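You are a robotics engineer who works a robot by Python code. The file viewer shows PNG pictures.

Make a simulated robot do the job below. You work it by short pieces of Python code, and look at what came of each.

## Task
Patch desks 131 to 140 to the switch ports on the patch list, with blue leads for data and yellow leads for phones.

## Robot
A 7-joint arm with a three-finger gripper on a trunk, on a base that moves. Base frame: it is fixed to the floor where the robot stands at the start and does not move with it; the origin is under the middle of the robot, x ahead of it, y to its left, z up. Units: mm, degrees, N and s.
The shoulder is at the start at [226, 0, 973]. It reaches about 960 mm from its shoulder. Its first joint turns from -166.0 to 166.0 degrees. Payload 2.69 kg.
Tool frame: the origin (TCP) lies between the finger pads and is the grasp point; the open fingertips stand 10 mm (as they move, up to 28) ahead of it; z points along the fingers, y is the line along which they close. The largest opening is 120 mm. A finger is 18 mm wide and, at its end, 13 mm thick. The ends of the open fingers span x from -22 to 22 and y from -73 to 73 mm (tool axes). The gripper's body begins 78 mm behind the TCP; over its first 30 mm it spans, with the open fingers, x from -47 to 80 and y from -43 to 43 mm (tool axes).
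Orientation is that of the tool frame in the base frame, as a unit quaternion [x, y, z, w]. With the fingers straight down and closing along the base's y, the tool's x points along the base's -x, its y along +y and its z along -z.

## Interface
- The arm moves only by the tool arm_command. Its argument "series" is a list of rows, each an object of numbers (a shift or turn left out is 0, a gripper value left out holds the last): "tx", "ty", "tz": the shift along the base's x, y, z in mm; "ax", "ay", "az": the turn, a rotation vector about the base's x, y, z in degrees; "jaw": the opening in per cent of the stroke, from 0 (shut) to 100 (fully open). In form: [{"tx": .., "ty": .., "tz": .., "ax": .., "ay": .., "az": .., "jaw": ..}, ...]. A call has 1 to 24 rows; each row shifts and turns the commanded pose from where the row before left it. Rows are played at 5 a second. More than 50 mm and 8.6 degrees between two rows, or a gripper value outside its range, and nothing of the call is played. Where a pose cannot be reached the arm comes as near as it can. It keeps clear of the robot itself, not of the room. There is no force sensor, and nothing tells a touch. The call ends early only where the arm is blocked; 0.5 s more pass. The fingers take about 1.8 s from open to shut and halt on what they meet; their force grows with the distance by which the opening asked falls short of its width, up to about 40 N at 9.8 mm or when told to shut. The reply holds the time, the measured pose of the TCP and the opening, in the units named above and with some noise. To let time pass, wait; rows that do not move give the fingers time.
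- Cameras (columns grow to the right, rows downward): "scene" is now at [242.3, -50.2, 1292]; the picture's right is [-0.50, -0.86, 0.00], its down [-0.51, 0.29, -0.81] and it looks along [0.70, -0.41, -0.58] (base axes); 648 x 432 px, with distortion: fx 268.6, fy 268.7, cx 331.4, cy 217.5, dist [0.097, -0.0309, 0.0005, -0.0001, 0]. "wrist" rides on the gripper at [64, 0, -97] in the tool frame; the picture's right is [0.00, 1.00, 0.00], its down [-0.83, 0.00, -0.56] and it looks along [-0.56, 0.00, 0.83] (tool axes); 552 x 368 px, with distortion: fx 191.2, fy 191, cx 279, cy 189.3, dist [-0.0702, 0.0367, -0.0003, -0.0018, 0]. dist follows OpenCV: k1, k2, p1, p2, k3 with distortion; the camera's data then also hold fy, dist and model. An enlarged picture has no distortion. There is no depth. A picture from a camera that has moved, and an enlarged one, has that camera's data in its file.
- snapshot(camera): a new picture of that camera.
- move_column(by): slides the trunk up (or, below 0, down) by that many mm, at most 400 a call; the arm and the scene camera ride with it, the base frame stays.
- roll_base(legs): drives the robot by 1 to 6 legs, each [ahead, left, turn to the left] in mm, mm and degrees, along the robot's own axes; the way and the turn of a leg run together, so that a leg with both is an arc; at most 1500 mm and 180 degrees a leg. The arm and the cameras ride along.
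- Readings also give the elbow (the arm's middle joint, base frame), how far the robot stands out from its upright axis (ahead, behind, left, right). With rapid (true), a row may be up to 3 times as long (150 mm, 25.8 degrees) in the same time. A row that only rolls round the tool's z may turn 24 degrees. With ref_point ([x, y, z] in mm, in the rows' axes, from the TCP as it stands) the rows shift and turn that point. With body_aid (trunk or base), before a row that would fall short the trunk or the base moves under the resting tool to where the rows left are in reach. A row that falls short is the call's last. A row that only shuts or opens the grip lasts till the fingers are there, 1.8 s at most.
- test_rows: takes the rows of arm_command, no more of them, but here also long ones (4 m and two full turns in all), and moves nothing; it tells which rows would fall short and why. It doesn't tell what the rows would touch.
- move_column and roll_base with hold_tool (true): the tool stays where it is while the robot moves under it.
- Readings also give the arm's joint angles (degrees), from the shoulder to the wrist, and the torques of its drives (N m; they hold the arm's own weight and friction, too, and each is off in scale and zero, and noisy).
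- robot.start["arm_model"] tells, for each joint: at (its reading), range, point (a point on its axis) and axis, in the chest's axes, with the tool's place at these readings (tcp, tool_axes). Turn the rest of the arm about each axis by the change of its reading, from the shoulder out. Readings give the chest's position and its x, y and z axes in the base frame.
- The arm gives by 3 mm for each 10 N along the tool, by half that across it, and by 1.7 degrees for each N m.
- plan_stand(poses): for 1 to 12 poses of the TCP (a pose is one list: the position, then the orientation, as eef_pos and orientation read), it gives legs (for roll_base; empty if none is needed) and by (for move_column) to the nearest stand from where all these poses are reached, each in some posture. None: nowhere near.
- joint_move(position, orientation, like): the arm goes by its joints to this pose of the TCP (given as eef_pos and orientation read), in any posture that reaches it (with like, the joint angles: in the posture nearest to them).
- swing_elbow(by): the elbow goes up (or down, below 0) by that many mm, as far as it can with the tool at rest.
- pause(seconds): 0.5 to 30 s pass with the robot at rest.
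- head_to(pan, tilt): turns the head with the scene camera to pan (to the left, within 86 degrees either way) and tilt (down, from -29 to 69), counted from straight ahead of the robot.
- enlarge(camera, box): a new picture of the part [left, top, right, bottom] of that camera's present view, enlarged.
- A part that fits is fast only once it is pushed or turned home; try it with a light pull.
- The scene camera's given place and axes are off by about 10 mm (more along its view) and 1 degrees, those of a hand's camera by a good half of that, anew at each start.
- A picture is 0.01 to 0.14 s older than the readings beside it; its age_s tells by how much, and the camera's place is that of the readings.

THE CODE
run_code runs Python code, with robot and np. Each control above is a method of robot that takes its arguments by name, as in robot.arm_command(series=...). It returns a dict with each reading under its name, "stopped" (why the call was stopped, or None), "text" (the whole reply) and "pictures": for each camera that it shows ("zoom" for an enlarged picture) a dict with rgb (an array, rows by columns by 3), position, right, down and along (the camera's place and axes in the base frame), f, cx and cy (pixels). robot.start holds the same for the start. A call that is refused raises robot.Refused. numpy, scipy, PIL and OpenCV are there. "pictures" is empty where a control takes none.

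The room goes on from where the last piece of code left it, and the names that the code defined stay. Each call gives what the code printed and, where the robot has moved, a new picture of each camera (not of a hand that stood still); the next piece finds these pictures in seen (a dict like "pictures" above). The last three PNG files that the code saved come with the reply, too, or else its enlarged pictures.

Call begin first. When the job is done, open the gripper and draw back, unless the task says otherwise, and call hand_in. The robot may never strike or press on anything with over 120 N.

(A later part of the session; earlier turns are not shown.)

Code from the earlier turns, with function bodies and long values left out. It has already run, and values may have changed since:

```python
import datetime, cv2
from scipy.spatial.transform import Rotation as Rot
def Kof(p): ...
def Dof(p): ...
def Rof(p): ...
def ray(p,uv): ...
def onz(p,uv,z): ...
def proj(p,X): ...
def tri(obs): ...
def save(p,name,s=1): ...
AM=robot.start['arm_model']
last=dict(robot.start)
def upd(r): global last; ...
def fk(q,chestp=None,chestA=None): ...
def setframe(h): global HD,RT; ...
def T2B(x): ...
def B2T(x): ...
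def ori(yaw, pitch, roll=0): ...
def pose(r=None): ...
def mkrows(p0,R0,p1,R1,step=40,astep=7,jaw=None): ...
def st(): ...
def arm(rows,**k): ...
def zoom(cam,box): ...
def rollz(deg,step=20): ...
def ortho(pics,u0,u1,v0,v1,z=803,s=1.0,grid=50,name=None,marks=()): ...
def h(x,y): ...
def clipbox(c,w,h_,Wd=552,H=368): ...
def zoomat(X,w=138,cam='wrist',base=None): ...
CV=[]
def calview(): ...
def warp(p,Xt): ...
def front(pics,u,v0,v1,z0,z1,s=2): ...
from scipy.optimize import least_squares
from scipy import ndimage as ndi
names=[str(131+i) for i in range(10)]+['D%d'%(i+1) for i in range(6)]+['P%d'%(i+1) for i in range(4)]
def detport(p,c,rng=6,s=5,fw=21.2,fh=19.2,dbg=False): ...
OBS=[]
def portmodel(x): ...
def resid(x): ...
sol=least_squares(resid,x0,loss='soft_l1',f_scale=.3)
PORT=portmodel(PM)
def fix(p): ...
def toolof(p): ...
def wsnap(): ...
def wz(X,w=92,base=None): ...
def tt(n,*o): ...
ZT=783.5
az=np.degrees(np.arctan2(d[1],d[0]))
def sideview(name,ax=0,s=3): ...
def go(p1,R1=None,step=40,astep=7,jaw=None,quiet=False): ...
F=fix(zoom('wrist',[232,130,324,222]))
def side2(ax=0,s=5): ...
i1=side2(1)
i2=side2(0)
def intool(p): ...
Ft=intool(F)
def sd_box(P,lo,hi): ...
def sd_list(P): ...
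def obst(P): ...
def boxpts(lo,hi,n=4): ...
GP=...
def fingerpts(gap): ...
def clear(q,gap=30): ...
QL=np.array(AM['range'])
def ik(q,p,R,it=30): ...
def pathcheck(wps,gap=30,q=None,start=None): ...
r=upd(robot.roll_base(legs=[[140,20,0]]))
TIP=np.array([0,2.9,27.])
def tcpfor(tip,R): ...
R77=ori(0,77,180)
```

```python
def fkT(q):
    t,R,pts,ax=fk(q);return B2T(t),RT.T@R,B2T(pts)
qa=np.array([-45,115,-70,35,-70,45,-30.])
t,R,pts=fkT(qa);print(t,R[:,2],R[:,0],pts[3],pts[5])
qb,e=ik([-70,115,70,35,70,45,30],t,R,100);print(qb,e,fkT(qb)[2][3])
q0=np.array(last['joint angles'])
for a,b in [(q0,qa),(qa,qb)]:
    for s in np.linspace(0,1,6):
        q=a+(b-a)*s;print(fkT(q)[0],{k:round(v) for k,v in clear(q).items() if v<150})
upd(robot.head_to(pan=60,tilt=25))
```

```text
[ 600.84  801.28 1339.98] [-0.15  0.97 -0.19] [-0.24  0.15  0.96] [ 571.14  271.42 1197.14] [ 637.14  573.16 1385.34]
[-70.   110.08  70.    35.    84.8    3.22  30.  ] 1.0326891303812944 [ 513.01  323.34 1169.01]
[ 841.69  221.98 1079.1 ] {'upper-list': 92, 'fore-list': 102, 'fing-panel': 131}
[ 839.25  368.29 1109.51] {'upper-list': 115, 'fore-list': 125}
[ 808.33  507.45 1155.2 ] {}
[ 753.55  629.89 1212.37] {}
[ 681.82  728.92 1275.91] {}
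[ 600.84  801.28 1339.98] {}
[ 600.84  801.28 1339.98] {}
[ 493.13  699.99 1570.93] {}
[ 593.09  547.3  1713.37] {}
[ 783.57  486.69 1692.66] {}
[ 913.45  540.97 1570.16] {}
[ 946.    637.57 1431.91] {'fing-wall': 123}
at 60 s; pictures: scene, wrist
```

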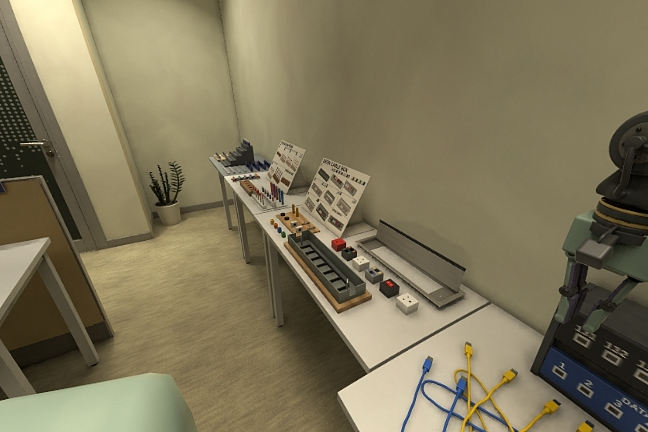

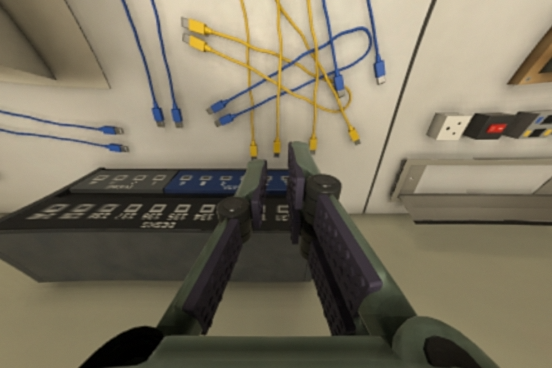

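```python
def selfmotion(q,p,R,sign,n=200,stepdeg=3):
    q=np.array(q,float);out=[q.copy()];prev=None
    for _ in range(n):
        t,Rc,pts,ax=fk(q);J=np.vstack([np.cross(ax,t-pts).T/300,ax.T]);nv=np.linalg.svd(J)[2][-1]
        if prev is None: nv*=np.sign(nv[2])*sign
        elif nv@prev<0: nv=-nv
        prev=nv;q2=q+nv*stepdeg
        if ((q2<QL[:,0])|(q2>QL[:,1])).any(): break
        q,e=ik(q2,p,R);out.append(q.copy())
    return np.array(out)
Rs=ori(55,35,180);ps=np.array([800,640,1170.])
w,qa,e=pathcheck([([820,350,1150],ori(20,70,180)),(ps,Rs)]);print(w,qa,e)
qa,e=ik(qa,ps,Rs);sm=selfmotion(qa,ps,Rs,1)
for q in sm[::8]: print(q.round(),fkT(q)[2][3].round(),{k:round(v) for k,v in clear(q).items() if v<150})
```

```text
{} [ -16.  112.  -76.   72. -106.   65. -140.] 0.0
[ -16.  112.  -76.   72. -106.   65. -140.] [ 676.  144. 1177.] {}
[ -20.  102.  -63.   72. -119.   75. -144.] [ 685.  168. 1126.] {}
[ -26.   94.  -49.   72. -133.   83. -150.] [ 679.  199. 1080.] {}
[ -33.   87.  -35.   72. -146.   90. -158.] [ 660.  234. 1043.] {}
[ -41.   82.  -21.   72. -160.   94. -166.] [ 630.  269. 1019.] {}
at 60 s; pictures: none, as the robot has not moved
```

```python
q0=np.array(last['joint angles'])
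path=[q0,np.array([-15,112,-70,65,-80,85,-100.]),np.array([-35,105,-55,40,-90,45,-90.]),np.array([-50,95,0,35,-90,0,-85.]),np.array([-65,105,55,40,-90,-45,-80.]),np.array([-65,115,70,65,-100,-85,-75.]),np.array([-55,118,65,90,-115,-108,-70.])]
for a,b in zip(path[:-1],path[1:]):
    for s in (.33,.66,1):
        q=a+(b-a)*s;t,R,pts=fkT(q);print(t.round(),R[:,2].round(1),R[:,0].round(1),pts[3].round(),{k:round(v) for k,v in clear(q).items() if v<150})
```

```text
[ 836.  343. 1096.] [ 0.1  0.2 -1. ] [-1.  -0.  -0.1] [ 700.   -3. 1175.] {'upper-list': 110, 'fore-list': 120}
[ 805.  462. 1119.] [ 0.1  0.3 -0.9] [-1.  -0.  -0.1] [ 696.   68. 1178.] {}
[ 748.  576. 1148.] [ 0.1  0.5 -0.9] [-1.  -0.1 -0.1] [ 677.  138. 1180.] {}
[ 743.  653. 1205.] [ 0.   0.8 -0.7] [-1.   0.  -0.1] [ 666.  173. 1170.] {}
[ 747.  712. 1258.] [ 0.   0.9 -0.4] [-1.   0.1  0.1] [ 651.  208. 1159.] {}
[ 759.  758. 1298.] [ 0.1  1.  -0.2] [-1.   0.1  0.3] [ 632.  241. 1147.] {}
[ 755.  747. 1412.] [0.  1.  0.3] [-0.9 -0.1  0.5] [ 620.  260. 1135.] {}
[ 809.  705. 1474.] [0.2 0.8 0.6] [-0.6 -0.3  0.7] [ 608.  277. 1120.] {}
[ 904.  660. 1457.] [0.5 0.6 0.6] [-0.3 -0.5  0.8] [ 596.  293. 1101.] {}
[ 964.  576. 1475.] [0.7 0.3 0.6] [-0.1 -0.8  0.6] [ 579.  302. 1120.] {'fing-wall': 105}
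[1015.  528. 1415.] [0.9 0.2 0.3] [ 0.1 -0.9  0.4] [ 560.  310. 1135.] {'fing-wall': 60}
[1026.  534. 1298.] [ 1.   0.2 -0.2] [ 0.2 -1.   0.1] [ 539.  319. 1147.] {'fing-wall': 55}
[1036.  436. 1271.] [ 0.9  0.1 -0.4] [ 0.1 -1.  -0.1] [ 538.  313. 1164.] {'hand-wall': 131, 'fing-wall': 41}
[1020.  354. 1226.] [ 0.8  0.  -0.6] [-0.1 -1.  -0.2] [ 536.  306. 1181.] {'hand-wall': 124, 'fing-wall': 55}
[ 978.  292. 1174.] [ 0.5  0.  -0.8] [-0.3 -0.9 -0.2] [ 534.  298. 1197.] {'hand-wall': 134, 'fing-panel': 147, 'fing-wall': 96}
[ 951.  188. 1161.] [ 0.4 -0.  -0.9] [-0.6 -0.8 -0.2] [ 547.  285. 1204.] {'hand-wall': 146, 'fing-panel': 145, 'fing-wall': 126}
[ 904.  103. 1147.] [ 0.3 -0.1 -1. ] [-0.8 -0.6 -0.2] [ 560.  272. 1210.] {'fing-panel': 149}
[ 842.   40. 1133.] [ 0.1  0.  -1. ] [-0.9 -0.4 -0.1] [ 572.  257. 1217.] {'fing-list': 140}
at 60 s; pictures: none, as the robot has not moved
```

```python
def jmove(q):
    t,R,_,_=fk(q)
    return upd(robot.joint_move(position=[float(x) for x in t],orientation=[float(x) for x in Rot.from_matrix(R).as_quat()],like=[float(x) for x in q]))
path=[q0,np.array([-25,115,-70,65,-80,85,-100.]),np.array([-50,108,-55,45,-90,45,-90.]),np.array([-65,100,-20,40,-90,15,-87.]),np.array([-80,100,20,40,-90,-18,-83.]),np.array([-90,108,55,45,-90,-45,-80.]),np.array([-85,115,70,70,-100,-85,-75.]),np.array([-60,118,65,95,-115,-108,-70.])]
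mn=1e9
for a,b in zip(path[:-1],path[1:]):
    for s in (.33,.66,1):
        q=a+(b-a)*s;t,R,pts=fkT(q);c=clear(q);mn=min(mn,min(c.values()))
    print(t.round())
print(mn)
if mn>90:
  for q in path[1:]:
    try: r=jmove(q)
    except robot.Refused as e: print('refused',e);break
    print(last['joint angles'],last['time'])
    if np.abs(np.array(last['joint angles'])-q).max()>25: break
upd(robot.head_to(pan=0,tilt=45));st()
```

```text
[ 639.  631. 1174.]
[ 501.  816. 1347.]
[ 518.  790. 1516.]
[ 696.  734. 1509.]
[ 777.  715. 1347.]
[ 857.  454. 1165.]
[ 824.   66. 1119.]
124.89692244755273
[-25.1, 115.9, -71.3, 64.3, -78.8, 84.6, -100.3] 63.4
[-50.0, 108.7, -56.5, 44.3, -88.3, 44.8, -90.5] 65.0
[-64.4, 100.5, -21.4, 39.8, -89.1, 14.6, -86.3] 66.7
[-78.3, 99.4, 15.8, 40.0, -85.0, -19.3, -83.4] 68.4
[-88.3, 106.1, 49.1, 44.7, -84.0, -47.7, -79.7] 70.1
refused it found no way there; nothing moved
t 71.8 pos [ 775.27  712.97 1347.9 ] z [ 0.82  0.56 -0.13] x [ 0.57 -0.82 -0.  ] gap 14.2 q [-88.2, 106.2, 49.1, 44.5, -84.1, -47.8, -79.6] elb [ 404.    358.35 1157.2 ]
at 72 s; pictures: scene, wrist
```

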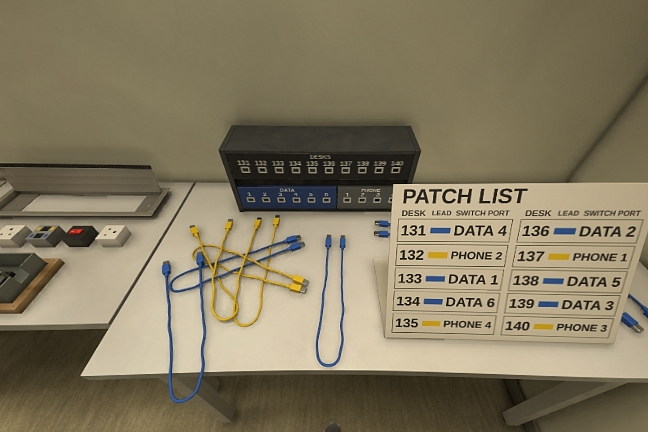

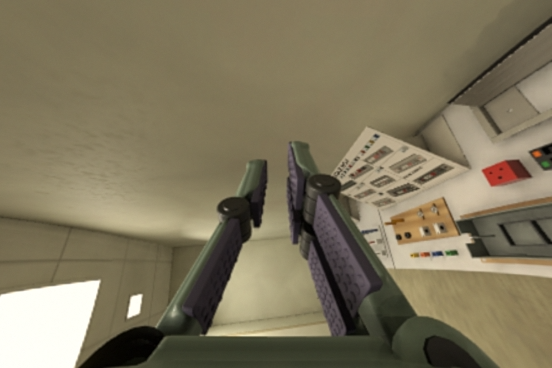

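```python
t,R,_=fkT([-85,115,70,70,-100,-85,-75.])
wps=[(t,R),([800,150,1030],R77)]
print(pathcheck(wps))
for p1,R1 in wps: go(p1,R1);st()
for n in ['D1','P4']:
    print(n,pathcheck([(tcpfor([900,PORT[n][1],950],R77),R77),(tcpfor(PORT[n]+[-22,0,0],R77),R77)]))
```

```text
({}, array([ -78.,  105.,   64.,  112., -106.,  -98.,  -39.]), 0.0)
t 74.1 pos [ 856.32  452.48 1160.7 ] z [ 0.49  0.22 -0.84] x [-0.05 -0.96 -0.28] gap 14.2 q [-83.9, 111.4, 65.7, 71.2, -94.3, -88.0, -76.0] elb [ 432.6   346.66 1178.8 ]
t 77.0 pos [ 800.99  151.2  1028.5 ] z [ 0.22  0.   -0.98] x [-0.98 -0.   -0.22] gap 14.2 q [-77.9, 105.2, 65.2, 111.6, -106.1, -96.7, -39.0] elb [ 469.59  350.34 1146.3 ]
D1 ({'wrist-panel': 17, 'hand-panel': 2, 'fing-panel': 1}, array([-66.,  92.,  85.,  87., -87., -83., -21.]), 0.0)
P4 ({'fore-list': 27, 'wrist-panel': 16, 'hand-list': 8, 'hand-panel': 1, 'fing-panel': 0}, array([-26., 102.,  95.,  90., -90., -80., -64.]), 0.0)
at 77 s; pictures: scene, wrist
```

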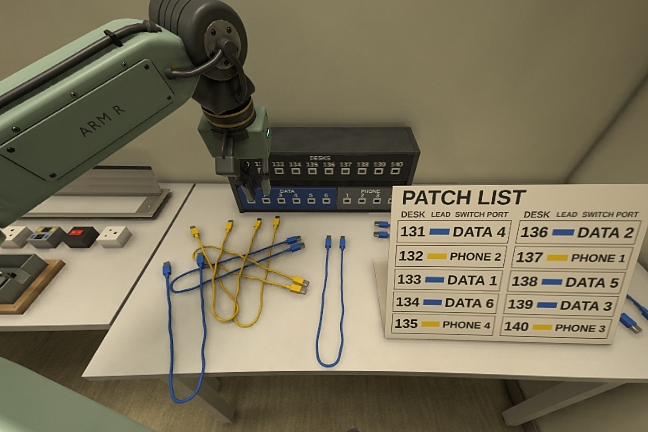

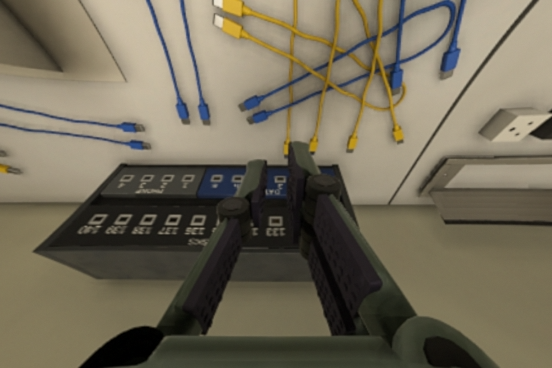

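```python
def safego(p1,R1,gap=120,lim=12,**k):
    w,q,e=pathcheck([(p1,R1)],gap=gap)
    if (w and min(w.values())<lim) or e>.01: print('UNSAFE',w,q,e);raise RuntimeError('unsafe')
    return go(p1,R1,**k)
CV2=[]
def calview2(vs):
    r=upd(robot.pause(seconds=0.5));b=robot.snapshot(camera='wrist')['pictures']['wrist']
    zs=[zoomat([976,v,z],w=140,base=b) for v,z in vs]
    CV2.append(dict(r=dict(last),base=b,z=zs))
go(pose()[0],jaw=100);robot.pause(seconds=1)
for pos,o in [([830,150,980],ori(0,77,180)),([900,120,900],ori(0,77,180)),([860,60,900],ori(0,60,180)),([860,200,930],ori(-25,70,180)),([870,60,930],ori(25,75,180)),([840,150,1000],ori(0,45,150))]:
    safego(pos,o);calview2([(pos[1]+(976-pos[0]+90)*np.tan(np.arctan2(-o[1,0],-o[0,0])),z) for z in (831,931)]);st()
save(np.hstack([CV2[2]['z'][0]['rgb'],CV2[2]['z'][1]['rgb']])[::-1,::-1],'a')
save(np.hstack([CV2[1]['z'][0]['rgb'],CV2[1]['z'][1]['rgb']])[::-1,::-1],'b')
```

```text
t 81.3 pos [830.66 149.08 981.5 ] z [ 0.22  0.   -0.97] x [-0.97 -0.   -0.22] gap 119.6 q [-75.2, 102.6, 71.2, 111.1, -100.5, -92.4, -39.3] elb [ 490.15  348.17 1122.5 ]
t 82.8 pos [899.86 121.21 900.5 ] z [ 0.23 -0.   -0.97] x [-0.97  0.   -0.23] gap 119.6 q [-64.5, 97.2, 81.7, 104.1, -90.5, -86.1, -40.2] elb [ 553.09  328.19 1084.4 ]
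t 84.5 pos [859.21  60.4  900.7 ] z [ 0.5   0.   -0.87] x [-0.87 -0.   -0.5 ] gap 119.6 q [-70.3, 96.4, 81.8, 127.2, -74.4, -76.9, -60.2] elb [ 518.6   342.49 1081.6 ]
t 86.2 pos [860.25 198.27 928.4 ] z [ 0.31 -0.14 -0.94] x [-0.85  0.4  -0.34] gap 119.6 q [-80.4, 94.4, 76.3, 107.2, -97.1, -81.7, -3.0] elb [ 460.34  366.84 1070.2 ]
t 88.6 pos [869.74  62.46 931.6 ] z [ 0.23  0.11 -0.97] x [-0.87 -0.41 -0.26] gap 119.6 q [-60.1, 107.6, 82.7, 111.0, -94.4, -87.0, -77.7] elb [ 568.2   296.25 1146.7 ]
t 90.6 pos [ 841.26  148.13 1000.2 ] z [ 0.71 -0.01 -0.71] x [-0.62 -0.5  -0.61] gap 119.6 q [-89.7, 97.2, 69.5, 131.7, -77.1, -68.2, -78.3] elb [ 402.69  376.36 1092.3 ]
at 91 s; pictures: scene, wrist, a.png, b.png
```

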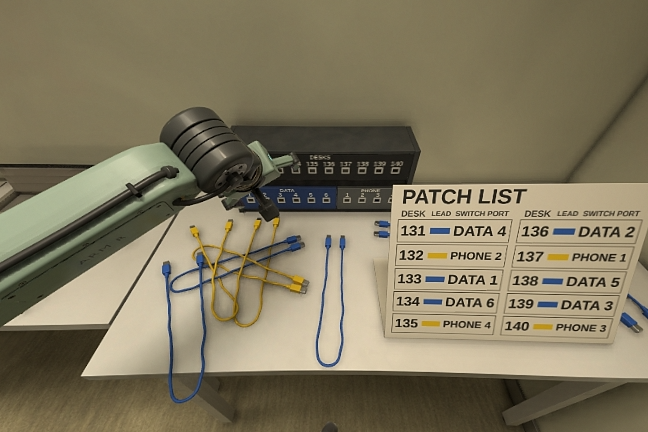

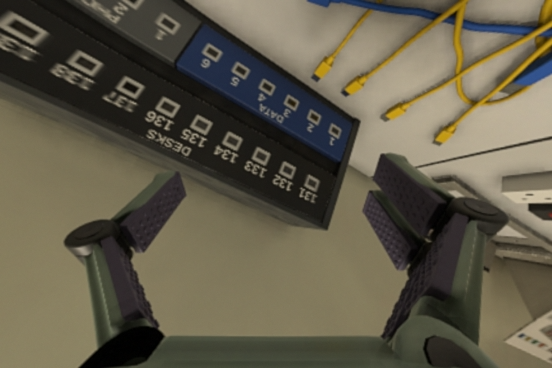

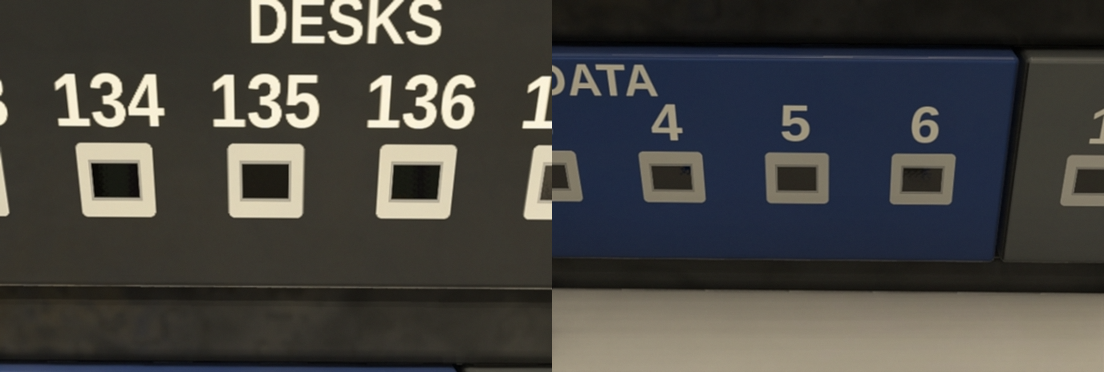

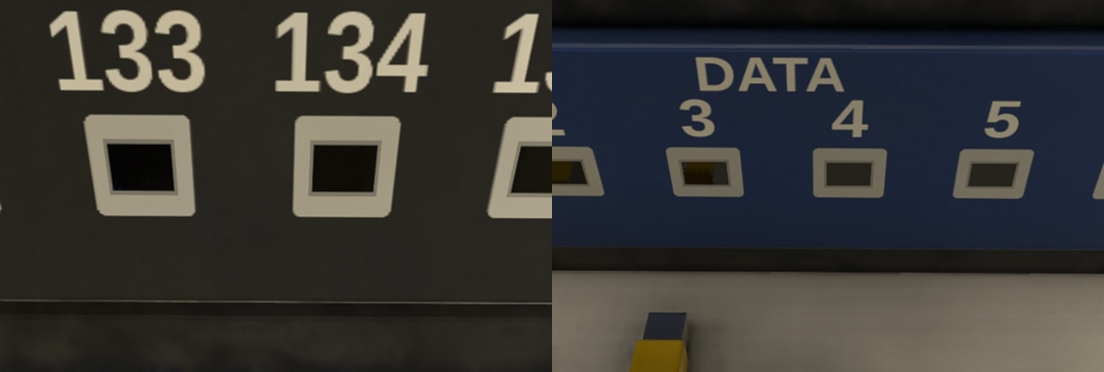

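```python
OBS2=[]
for i,c in enumerate(CV2):
    for z in c['z']:
        zf=fix(z)
        for n in names:
            d=detport(zf,PORT[n],rng=4)
            if d is None: continue
            dc=Rof(zf).T@(T2B(d[0])-zf['position']);OBS2.append((i,n,dc/np.linalg.norm(dc),d))
    print(i,[(o[1],(o[3][0]-PORT[o[1]])[1:].round(1).tolist()) for o in OBS2 if o[0]==i][:4])
def resid2(x):
    P=portmodel(x[6:15]);y=x[6:15].copy();y[:4]=x[15:19];P2=portmodel(y);dR=Rot.from_rotvec(x[3:6],degrees=True).as_matrix();out=[]
    for O,C,PP in ((OBS,CV,P),(OBS2,CV2,P2)):
        for i,n,dc,_ in O:
            w=C[i]['base'];R=Rof(w);o=w['position']+R@x[:3];c=(R@dR).T@(T2B(PP[n])-o);out+=list(np.cross(c,dc))
    return np.array(out)
sol2=least_squares(resid2,np.r_[sol.x,sol.x[6:10]],loss='soft_l1',f_scale=.3);print(sol2.x,np.sqrt(np.mean(resid2(sol2.x)**2)))
e=resid2(sol2.x).reshape(-1,3)[len(OBS):]
for i in range(len(CV2)): 
    m=[o[0]==i for o in OBS2];print(i,sum(m),e[m].mean(0),e[m].std(0))
zf=fix(CV2[2]['z'][1]);c=detport(zf,PORT['135'])[0]
im=front([zf],c[0],c[1]-15,c[1]+15,c[2]-15,c[2]+15,20);save(im,'a')
```

```text
0 [('D1', [4.1, -1.1]), ('D2', [3.8, -1.1]), ('D3', [3.4, -1.1]), ('D4', [3.0, -1.0])]
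1 [('D3', [4.5, -1.2]), ('D4', [4.1, -1.0]), ('D5', [3.7, -0.9]), ('133', [5.2, -1.2])]
2 [('D4', [3.4, -2.8]), ('D5', [3.1, -2.6]), ('D6', [2.8, -2.4]), ('134', [4.0, -2.9])]
3 [('D3', [3.2, -1.9]), ('D4', [2.8, -1.7]), ('D5', [2.4, -1.4]), ('D6', [1.9, -1.2])]
4 [('D1', [3.6, -1.3]), ('D2', [3.4, -1.4]), ('D3', [3.1, -1.5]), ('D4', [2.6, -1.6])]
5 [('D1', [2.9, -2.5]), ('131', [3.6, -2.9])]
[  3.37  -4.16   2.4   -0.14   0.01  -0.42 975.96  41.89 930.73   0.21  41.97 100.56 196.61 -71.27   0.4  975.88  45.23 929.89   0.08] 0.349043878432584
0 8 [-0.24  0.18 -0.03] [0.09 0.33 0.06]
1 5 [-0.36  0.76 -0.2 ] [0.16 0.19 0.21]
2 6 [ 0.95 -0.05 -0.06] [0.31 0.12 0.15]
3 8 [ 0.09 -0.3   0.02] [0.29 0.18 0.06]
4 9 [-0.04 -0.19  0.04] [0.11 0.33 0.07]
5 2 [ 0.84  0.23 -0.17] [0.13 0.15 0.02]
at 91 s; pictures: a.png
```

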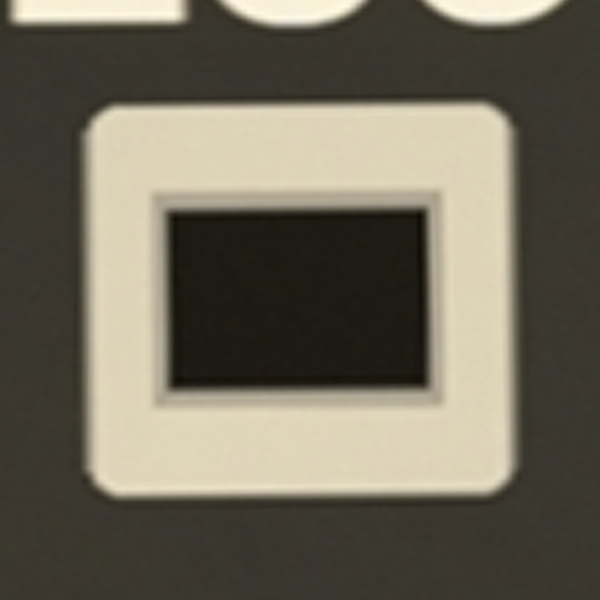

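```python
CAL=sol2.x[:6].copy();PM=sol2.x[6:15].copy();PM[:4]=sol2.x[15:19];PORT=portmodel(PM)
def refix(p):
    q=dict(p)
    if q.get('fixed'):
        q['position']=q['raw'][0];q['right'],q['down'],q['along']=q['raw'][1].T;q['fixed']=False
    return fix(q)
Ft=intool(refix(F));print(Ft['position'])
for uv,x in [((464,248),9),((637,101),22),((630,305),4),((469,432),-9),((621,545),-22)]:
    o,d=ray(Ft,h(*uv));print(x,o+d*(x-o[0])/d[0])
PV=[]
X0=np.array([868,15,790.])
for pos,o in [([860,120,950],ori(0,77,180)),([850,20,880],ori(0,90,180)),([868,40,870],ori(-70,85,180)),([868,30,860],ori(-150,85,180))]:
    safego(pos,o);robot.pause(seconds=.5);PV.append(wz(X0,92));st()
save(np.vstack([np.hstack([PV[0]['rgb'],PV[1]['rgb']]),np.hstack([PV[2]['rgb'],PV[3]['rgb']])]),'a')
```

```text
[ 65.14   3.36 -93.89]
9 [ 9.   -4.63 24.98]
22 [22.    9.55 25.1 ]
4 [ 4.    9.62 24.54]
-9 [-9.   -4.58 24.33]
-22 [-22.     9.7   24.94]
t 92.5 pos [858.26 118.18 949.  ] z [ 0.23  0.   -0.97] x [-0.97 -0.   -0.23] gap 119.6 q [-70.1, 105.0, 78.8, 109.9, -99.1, -85.4, -42.0] elb [ 517.09  332.96 1134.2 ]
t 94.3 pos [850.51  22.42 880.1 ] z [ 0. -0. -1.] x [-1. -0. -0.] gap 119.6 q [-54.2, 103.1, 87.9, 105.8, -103.0, -88.3, -51.8] elb [ 600.36  282.58 1115.5 ]
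t 97.4 pos [867.46  40.87 870.4 ] z [ 0.03 -0.08 -1.  ] x [-0.34  0.94 -0.08] gap 119.6 q [-56.9, 95.7, 84.5, 104.0, -98.5, -89.3, 22.5] elb [ 592.74  300.1  1078.6 ]
UNSAFE {'hand-panel': 8, 'fing-panel': 27} [-52.  92.  84.  99. -98. -97. 102.] 0.0
Traceback (most recent call last):
  File "code33", line 14, in <module>
    safego(pos,o);robot.pause(seconds=.5);PV.append(wz(X0,92));st()
    ~~~~~~^^^^^^^
  File "code31", line 4, in safego
    if (w and min(w.values())<lim) or e>.01: print('UNSAFE',w,q,e);raise RuntimeError('unsafe')
                                                                   ^^^^^^^^^^^^^^^^^^^^^^^^^^^^
RuntimeError: unsafe
at 98 s; pictures: scene, wrist, 185_zoom.png, 189_zoom.png, 193_zoom.png
```

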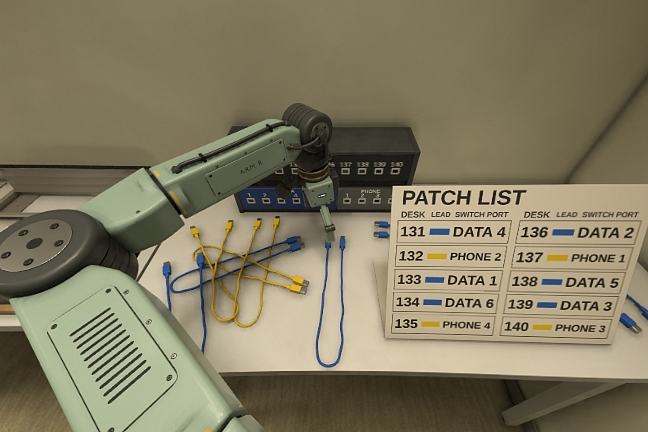

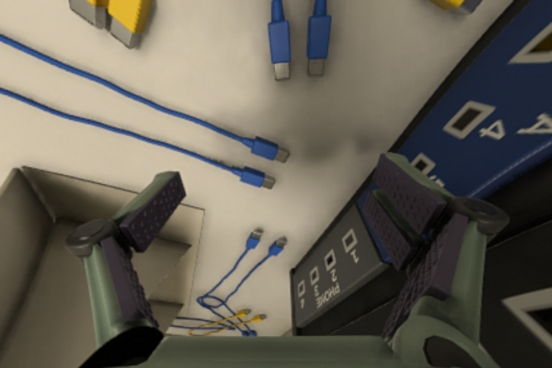

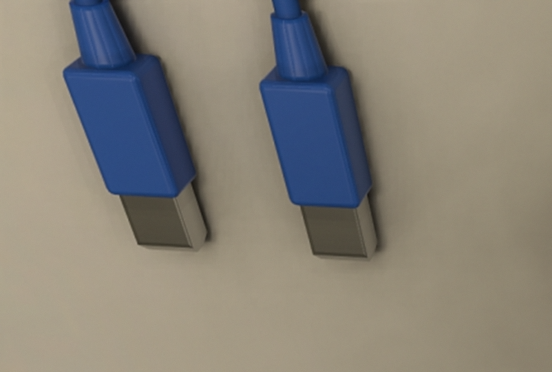

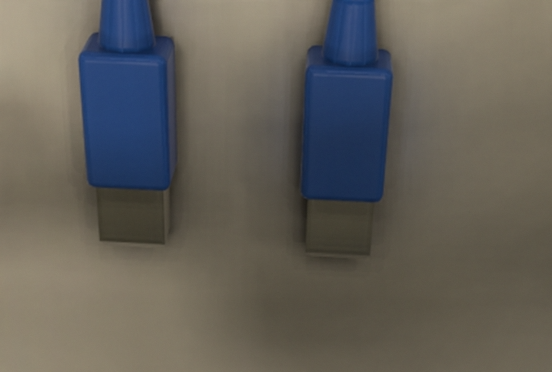

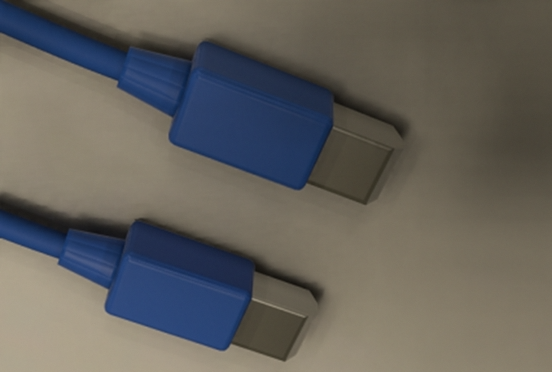

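```python
from scipy.spatial import ConvexHull
def camT(p):  # camera in table frame (undistorted zoom pictures)
    return B2T(p['position']),RT.T@Rof(p)
def pj(p,X):
    o,R=camT(p);c=(np.asarray(X)-o)@R
    if p.get('dist') is not None: return proj(p,T2B(X))
    return c[...,:2]/c[...,2:]*p['f']+[p['cx'],p['cy']]
def colr(rgb,col):
    f=ndi.gaussian_filter(rgb.astype(np.float32),(.7,.7,0));R_,G_,B_=f[...,0],f[...,1],f[...,2]
    if col=='b': return np.clip((B_-R_)/(B_+R_+25),0,.3)/.3
    return np.clip(((R_+G_)/2-B_)/((R_+G_)/2+B_+20)-.2,0,.35)/.35
DIM=dict(Lb=23.,Wb=14.,Hb=12.,r=1.,Wt=12.,Ht=8.,Lt=9.5,Lt2=11.5,Lr=9.,r0=4.3,r1=3.1)
def silh(o,D,n=7):
    # contour points of the rounded body seen from o (plug frame): points and outward normals
    r=D['r'];hs=np.array([D['Lb'],D['Wb'],D['Hb']])/2-r;c=np.array([-D['Lb']/2,0,0]);P=[];N=[];ids=[]
    for ax in range(3):
        j,k=[(1,2),(0,2),(0,1)][ax]
        for sj in(-1,1):
            for sk in(-1,1):
                m=c.copy();m[j]+=sj*hs[j];m[k]+=sk*hs[k];d=m-o;d[ax]=0;d/=np.linalg.norm(d)
                e=np.zeros(3);e[ax]=1;nn=np.cross(e,d)
                if nn[j]*sj<0 and nn[k]*sk<0: nn=-nn
                if nn[j]*sj<-1e-9 or nn[k]*sk<-1e-9: continue
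                for t in np.linspace(-.85,.85,n if ax else 2*n): P.append(m+e*hs[ax]*t+nn*r);N.append(nn);ids.append(0)
    return np.array(P),np.array(N)
def relief(o,D):
    d=np.array([-D['Lb'],0,0])-o;d[0]=0;nn=np.cross([1,0,0],d/np.linalg.norm(d));P=[];N=[]
    for s in(-1,1):
        for t in np.linspace(.1,.9,7): P.append([-D['Lb']-D['Lr']*t,0,0]+s*nn*(D['r0']+(D['r1']-D['r0'])*t));N.append(s*nn)
    return np.array(P),np.array(N)
def search(img,uv,nrm,rng,mode):
    t=np.arange(-rng,rng+.01,.5);S_=uv[:,None,:]+t[None,:,None]*nrm[:,None,:]
    v=ndi.map_coordinates(img,[S_[...,1],S_[...,0]],order=1,mode='nearest');g=-np.gradient(v,axis=1)*2
    if mode=='abs': g=np.abs(g)
    g=ndi.gaussian_filter1d(g,1.2,axis=1);i=np.argmax(g*np.exp(-.5*(t/rng/1.2)**2),1);i=np.clip(i,1,len(t)-2);k=np.arange(len(uv))
    a,b,c=g[k,i-1],g[k,i],g[k,i+1];off=np.clip(.5*(a-c)/np.where(np.abs(a-2*b+c)<1e-9,1,a-2*b+c),-1,1)
    H,Wd=img.shape;ins=(uv[:,0]>2)&(uv[:,0]<Wd-3)&(uv[:,1]>2)&(uv[:,1]<H-3)
    return t[i]+.5*off,b*ins
def modelpts(p,X,R,D):
    o=R.T@(camT(p)[0]-X);P1,N1=silh(o,D);P2,N2=relief(o,D);return np.vstack([P1,P2]),np.vstack([N1,N2]),len(P1)
def inhull(uv,hp,m=0):
    eq=ConvexHull(hp).equations;return (uv@eq[:,:2].T+eq[:,2]).max(1)<m
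def hulls(p,X,R,D):
    body=boxpts([-D['Lb'],-D['Wb']/2,-D['Hb']/2],[0,D['Wb']/2,D['Hb']/2],2);an=np.linspace(0,6.28,12)
    rel=np.vstack([np.c_[np.full(12,x),r*np.cos(an),r*np.sin(an)] for x,r in((-D['Lb'],D['r0']+.5),(-D['Lb']-D['Lr'],D['r1']+.5),(-D['Lb']-25,3.))])
    return pj(p,body@R.T+X),pj(p,rel@R.T+X)
def measure(p,C,X,R,D,rng):
    P,N,n1=modelpts(p,X,R,D);uv=pj(p,P@R.T+X);nr=pj(p,(P+.05*N)@R.T+X)-uv
    # image normals from the edge direction
    tang=np.cross(N,P-R.T@(camT(p)[0]-X));tang/=np.linalg.norm(tang,axis=1)[:,None]
    tg=pj(p,(P+.05*tang)@R.T+X)-uv;tg/=np.linalg.norm(tg,axis=1)[:,None];n2=np.c_[tg[:,1],-tg[:,0]];n2*=np.sign((n2*nr).sum(1))[:,None]
    d,s=search(C,uv,n2,rng,'dn');hb,hr=hulls(p,X,R,D)
    ok=s>.07;ok[:n1]&=~inhull(uv[:n1],hr,1);ok[n1:]&=~inhull(uv[n1:],hb,2)
    return uv+d[:,None]*n2,n2,ok
def draw(p,X,R,D=None,s=2,pts=None,extra=(),gamma=.75):
    D=D or DIM;im=cv2.resize((255*(p['rgb']/255.)**gamma).astype(np.uint8),None,fx=s,fy=s,interpolation=cv2.INTER_CUBIC)
    def ln(a,b,c):
        u=(pj(p,np.array([a,b],float))+.5)*s-.5;cv2.line(im,tuple((u[0]*16).astype(int).tolist()),tuple((u[1]*16).astype(int).tolist()),c,1,cv2.LINE_AA,4)
    if X is not None:
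      for lo,hi,c in(([-D['Lb'],-D['Wb']/2,-D['Hb']/2],[0,D['Wb']/2,D['Hb']/2],(255,0,0)),([0,-D['Wt']/2,-D['Ht']/2],[D['Lt'],D['Wt']/2,D['Ht']/2],(0,255,0))):
        B_=boxpts(lo,hi,2)
        for i in range(8):
            for j in range(i):
                if (B_[i]!=B_[j]).sum()==1: ln(R@B_[i]+X,R@B_[j]+X,c)
    for a,b,c in extra: ln(a,b,c)
    if pts is not None:
        for u in pts: cv2.circle(im,tuple(((u+.5)*s-.5).round().astype(int).tolist()),1,(255,255,255),-1)
    return im
def Rz(a): return Rot.from_euler('z',a,degrees=True).as_matrix()
PV=[refix(p) for p in PV]
print([B2T(onz(PV[1],uv,ZT+12)) for uv in [(128,188),(343,200),(122,55),(348,70)]])
for n,a,b,c in [('tipL1',(192,247),(166,244),(309,316)),('tipR1',(139,244),(100,241),(285,359)),('tipL2',(366,256),(371,254),(393,148)),('tipR2',(313,253),(305,252),(366,204))]:
    X,e=tri(list(zip(PV,(a,b,c))));print(n,B2T(X),np.round(e,2))
```

```text
[array([865.12,  -9.99, 795.5 ]), array([866.85,  26.6 , 795.5 ]), array([842.11,  -8.76, 795.5 ]), array([844.09,  27.14, 795.5 ])]
tipL1 [879.25  -6.11 792.55] [0.92 2.06 1.7 ]
tipR1 [878.99 -17.86 791.71] [0.78 1.76 1.33]
tipL2 [880.57  30.72 792.83] [0.87 1.99 1.64]
tipR2 [880.65  18.91 791.82] [0.74 1.79 1.56]
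at 98 s; pictures: none, as the robot has not moved
```

```python
Cs=[colr(p['rgb'],'b') for p in PV]
x=np.r_[866,-11,0,867.5,25.5,0, np.zeros(9), 23,14,12,4.3,3.1]
def unpack(x):
    D=dict(DIM);D['Lb'],D['Wb'],D['Hb'],D['r0'],D['r1']=x[15:20];return D
def poses(x,v,k): return np.array([x[3*k],x[3*k+1],ZT+x[17]/2])+x[6+3*v:9+3*v],Rz(x[3*k+2])
for rng in (22,14,8,5,4):
    D=unpack(x);M={(v,k):measure(PV[v],Cs[v],*poses(x,v,k),D,rng) for v in range(3) for k in range(2)}
    base={(v,k):modelpts(PV[v],*poses(x,v,k),D) for v in range(3) for k in range(2)}
    def res(y):
        D=unpack(y);out=list(y[6:15]/.7*.5)
        for (v,k),(m,n2,ok) in M.items():
            X,R=poses(y,v,k);P,_,_=modelpts(PV[v],X,R,D)
            if len(P)!=len(m): P=base[v,k][0]
            out+=list((((pj(PV[v],P@R.T+X)-m)*n2).sum(1))[ok])
        return np.array(out)
    s_=least_squares(res,x,loss='cauchy',f_scale=max(.7,rng/8));x=s_.x
print(x,np.median(np.abs(s_.fun)))
D=unpack(x)
for v,(uvs) in enumerate([[(192,247),(139,244),(366,256),(313,253)],[(166,244),(100,241),(371,254),(305,252)],[(309,316),(285,359),(393,148),(366,204)]]):
    for i,uv in enumerate(uvs):
        X,R=poses(x,v,i//2);q=B2T(onz(PV[v],uv,X[2]+4));print(v,R.T@(q-X))
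save(np.vstack([np.hstack([draw(PV[v],*poses(x,v,1),D,pts=M[v,1][0][M[v,1][2]])[:600,300:1000] for v in (0,1)]),np.hstack([draw(PV[2],*poses(x,2,k),D,pts=M[2,k][0][M[2,k][2]])[y:y+450,150:850] for k,y in ((0,290),(1,20))])]),'a')
```

```text
[867.44 -10.96  -2.77 869.17  25.66  -2.76   0.02  -0.55   0.38  -1.46   0.59  -0.93   1.66  -0.01   0.54  23.2   13.88  11.93   4.55   3.34] 0.18480846183873473
0 [10.99  5.62  4.  ]
0 [11.02 -5.45  4.  ]
0 [10.74  5.61  4.  ]
0 [10.77 -5.58  4.  ]
1 [11.03  6.06  4.  ]
1 [11.17 -5.66  4.  ]
1 [10.8   6.01  4.  ]
1 [11.13 -5.8   4.  ]
2 [11.25  5.78  4.  ]
2 [10.95 -5.17  4.  ]
2 [10.86  5.73  4.  ]
2 [11.14 -5.53  4.  ]
at 98 s; pictures: a.png
```

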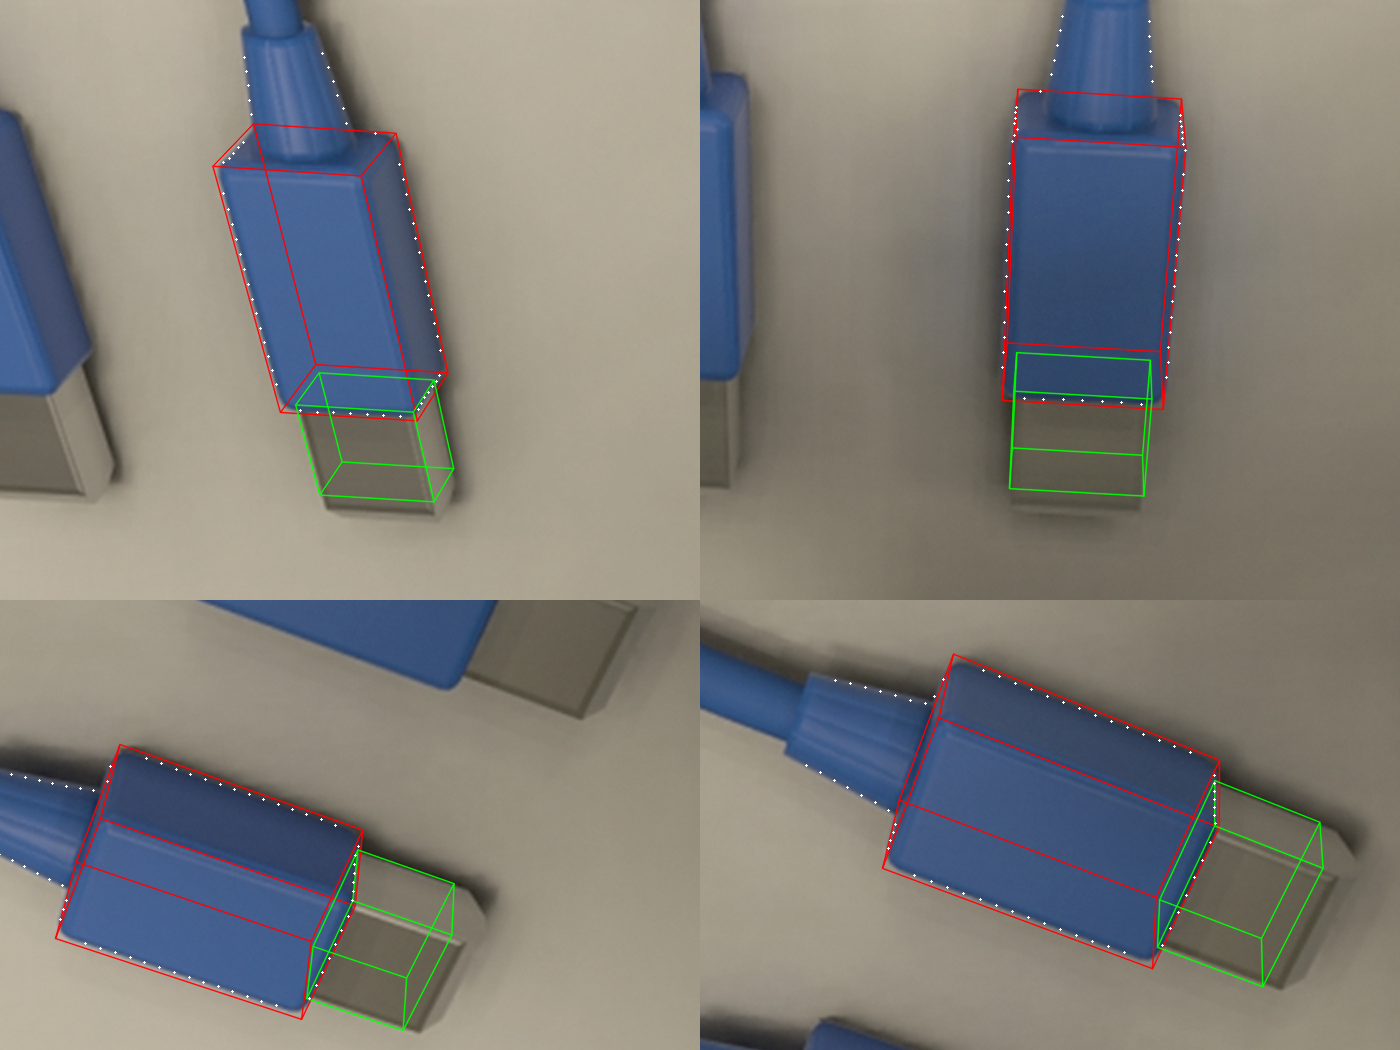

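```python
DIM.update(Lb=23.2,Wb=14.,Hb=12.,r0=4.55,r1=3.35,Lt=11.,Lt2=13.5)
TIP=np.array([0,2.5,25.5])
def fitplug(p,col,X0,R0,sp=(20,20,1.5),sr=(1,1,30),rngs=(24,16,10,6,4),mask=None):
    C=colr(p['rgb'],col);x=np.zeros(6);X0=np.array(X0,float)
    def ps(x): return X0+R0@x[:3],R0@Rot.from_rotvec(x[3:],degrees=True).as_matrix()
    for rng in rngs:
        X,R=ps(x);m,n2,ok=measure(p,C,X,R,DIM,rng);P,_,_=modelpts(p,X,R,DIM)
        if mask is not None: ok&=mask(P)
        def res(y):
            X,R=ps(y);return np.r_[((pj(p,P@R.T+X)-m)*n2).sum(1)[ok]*.5,y[:3]/sp,y[3:]/np.array(sr)]
        s_=least_squares(res,x,loss='cauchy',f_scale=max(.5,rng/10));x=s_.x
    e=np.abs(s_.fun[:ok.sum()])*2;X,R=ps(x)
    return dict(X=X,R=R,pts=m[ok],good=float((e<1).sum()/len(P)),med=float(np.median(e)) if len(e) else 9,p=p)
def eul(R): return Rot.from_matrix(R).as_euler('ZYX',degrees=True)  # yaw,pitch(down+),roll
def locate(col,X0,R0,w=92,**k):
    b=wsnap();z=wz(np.array(X0)+R0@[-12,0,0],w,base=b);f=fitplug(z,col,X0,R0,**k);f['tool']=toolof(b)
    print('plug',f['X'],'ypr',eul(f['R']),'good %.2f med %.2f'%(f['good'],f['med']));return f
def show(f,name='a',s=1.5,flip=True,**k):
    im=draw(f['p'],f['X'],f['R'],s=s,pts=f['pts'],**k);save(im[::-1,::-1] if flip else im,name)
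def rel(d,rv=(0,0,0),step=15,astep=5,jaw=None,ref=None):
    d=T2B(d);rv=T2B(rv);n=max(1,int(np.ceil(np.linalg.norm(d)/step)),int(np.ceil(np.linalg.norm(rv)/astep)))
    row=dict(zip(['tx','ty','tz','ax','ay','az'],[float(x) for x in np.r_[d,rv]/n]))
    if jaw is not None: row['jaw']=float(jaw)
    k={} if ref is None else dict(ref_point=[float(x) for x in T2B(ref)])
    return arm([dict(row) for _ in range(n)],**k)
def relto(cur,tgt,**k):
    return rel(tgt[0]-cur[0],Rot.from_matrix(tgt[1]@cur[1].T).as_rotvec(degrees=True),**k)
def jaw(mm): return arm([dict(jaw=float(np.clip(mm/1.2,0,100)))])
def grasppose(X,yaw,th,ac=-22.5,up=0.,dy=0.,roll=180):
    R=ori(yaw,th,roll);hh=22*np.cos(np.radians(th))+.3
    tip=np.array([X[0],X[1],X[2]-6+hh+up])+Rz(yaw)@[ac,dy,0];return tip-R@TIP,R
X,yw=np.array([869.2,25.7,ZT+6]),-2.8
p1,R1=grasppose(X,yw,77,up=30)
safego(p1+[0,0,30],R1,jaw=24,gap=60);go(p1,R1);robot.pause(seconds=.5)
f=locate('b',X,Rz(yw));show(f);st()
```

```text
plug [868.59  24.5  787.96] ypr [-2.62 -0.22  0.05] good 0.76 med 0.26
t 101.3 pos [841.3   24.94 845.5 ] z [ 0.22 -0.01 -0.97] x [-0.97  0.05 -0.22] gap 29.2 q [-61.1, 98.6, 88.8, 119.5, -87.3, -79.7, -56.7] elb [ 568.5   312.77 1090.2 ]
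at 102 s; pictures: scene, wrist, a.png
```

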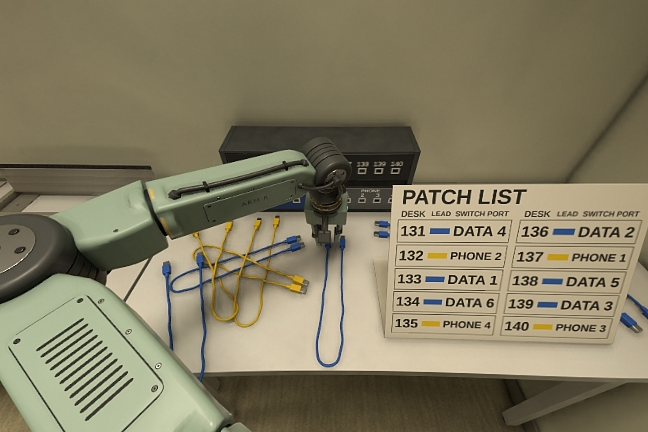

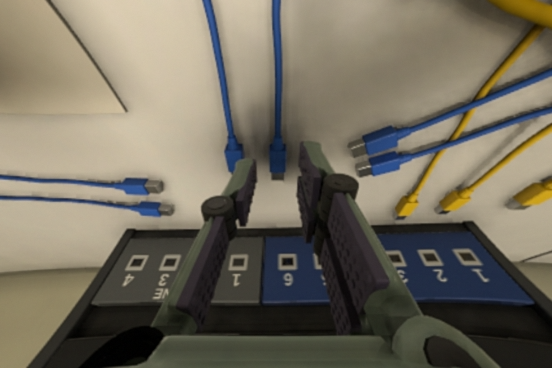

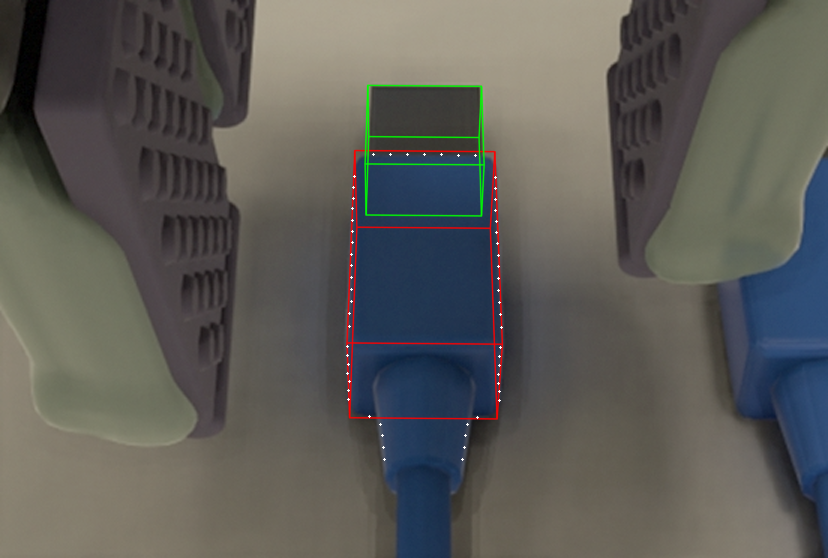

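```python
ZT=783.0
def descend(f,col,th,ac=-22.5,dy=0,roll=180):
    X=f['X'].copy();yw=eul(f['R'])[0]
    relto(f['tool'],grasppose(X,yw,th,ac,up=8,dy=dy,roll=roll));robot.pause(seconds=.5)
    f2=locate(col,X,f['R'],sp=(5,5,.5),sr=(1,1,5),rngs=(12,8,5,4))
    return f2
f['X'][2]=ZT+6
f2=descend(f,'b',77)
relto(f2['tool'],grasppose(f2['X'],eul(f2['R'])[0],77),step=4);robot.pause(seconds=.5)
f3=locate('b',f2['X'],f2['R'],sp=(5,5,1),sr=(1,1,5),rngs=(12,8,5,4));show(f3,'a')
def inhand(f):
    o,R=f['tool'];return R.T@(f['X']-o),R.T@f['R']
H0=inhand(f3);print(H0[0],f3['tool'][0]+f3['tool'][1]@TIP)
jaw(0);robot.pause(seconds=.5);st()
f4=locate('b',f3['X'],f3['R'],sp=(3,3,1),sr=(3,3,5),rngs=(12,8,5,4));show(f4,'b')
```

```text
plug [868.21  24.33 786.89] ypr [-2.52 -3.28  0.04] good 0.67 med 0.32
plug [868.5   25.42 788.74] ypr [-2.7  -3.36 -0.  ] good 0.61 med 0.37
[-21.66   2.28  30.52] [846.3   26.56 788.75]
t 105.4 pos [842.95  25.41 812.9 ] z [ 0.22 -0.01 -0.98] x [-0.97  0.04 -0.22] gap 14.7 q [-60.6, 96.0, 92.3, 119.4, -83.2, -78.1, -57.8] elb [ 573.18  313.01 1070.7 ]
plug [867.91  25.85 789.19] ypr [-2.37 -2.73 -0.06] good 0.56 med 0.70
at 106 s; pictures: scene, wrist, a.png, b.png
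```

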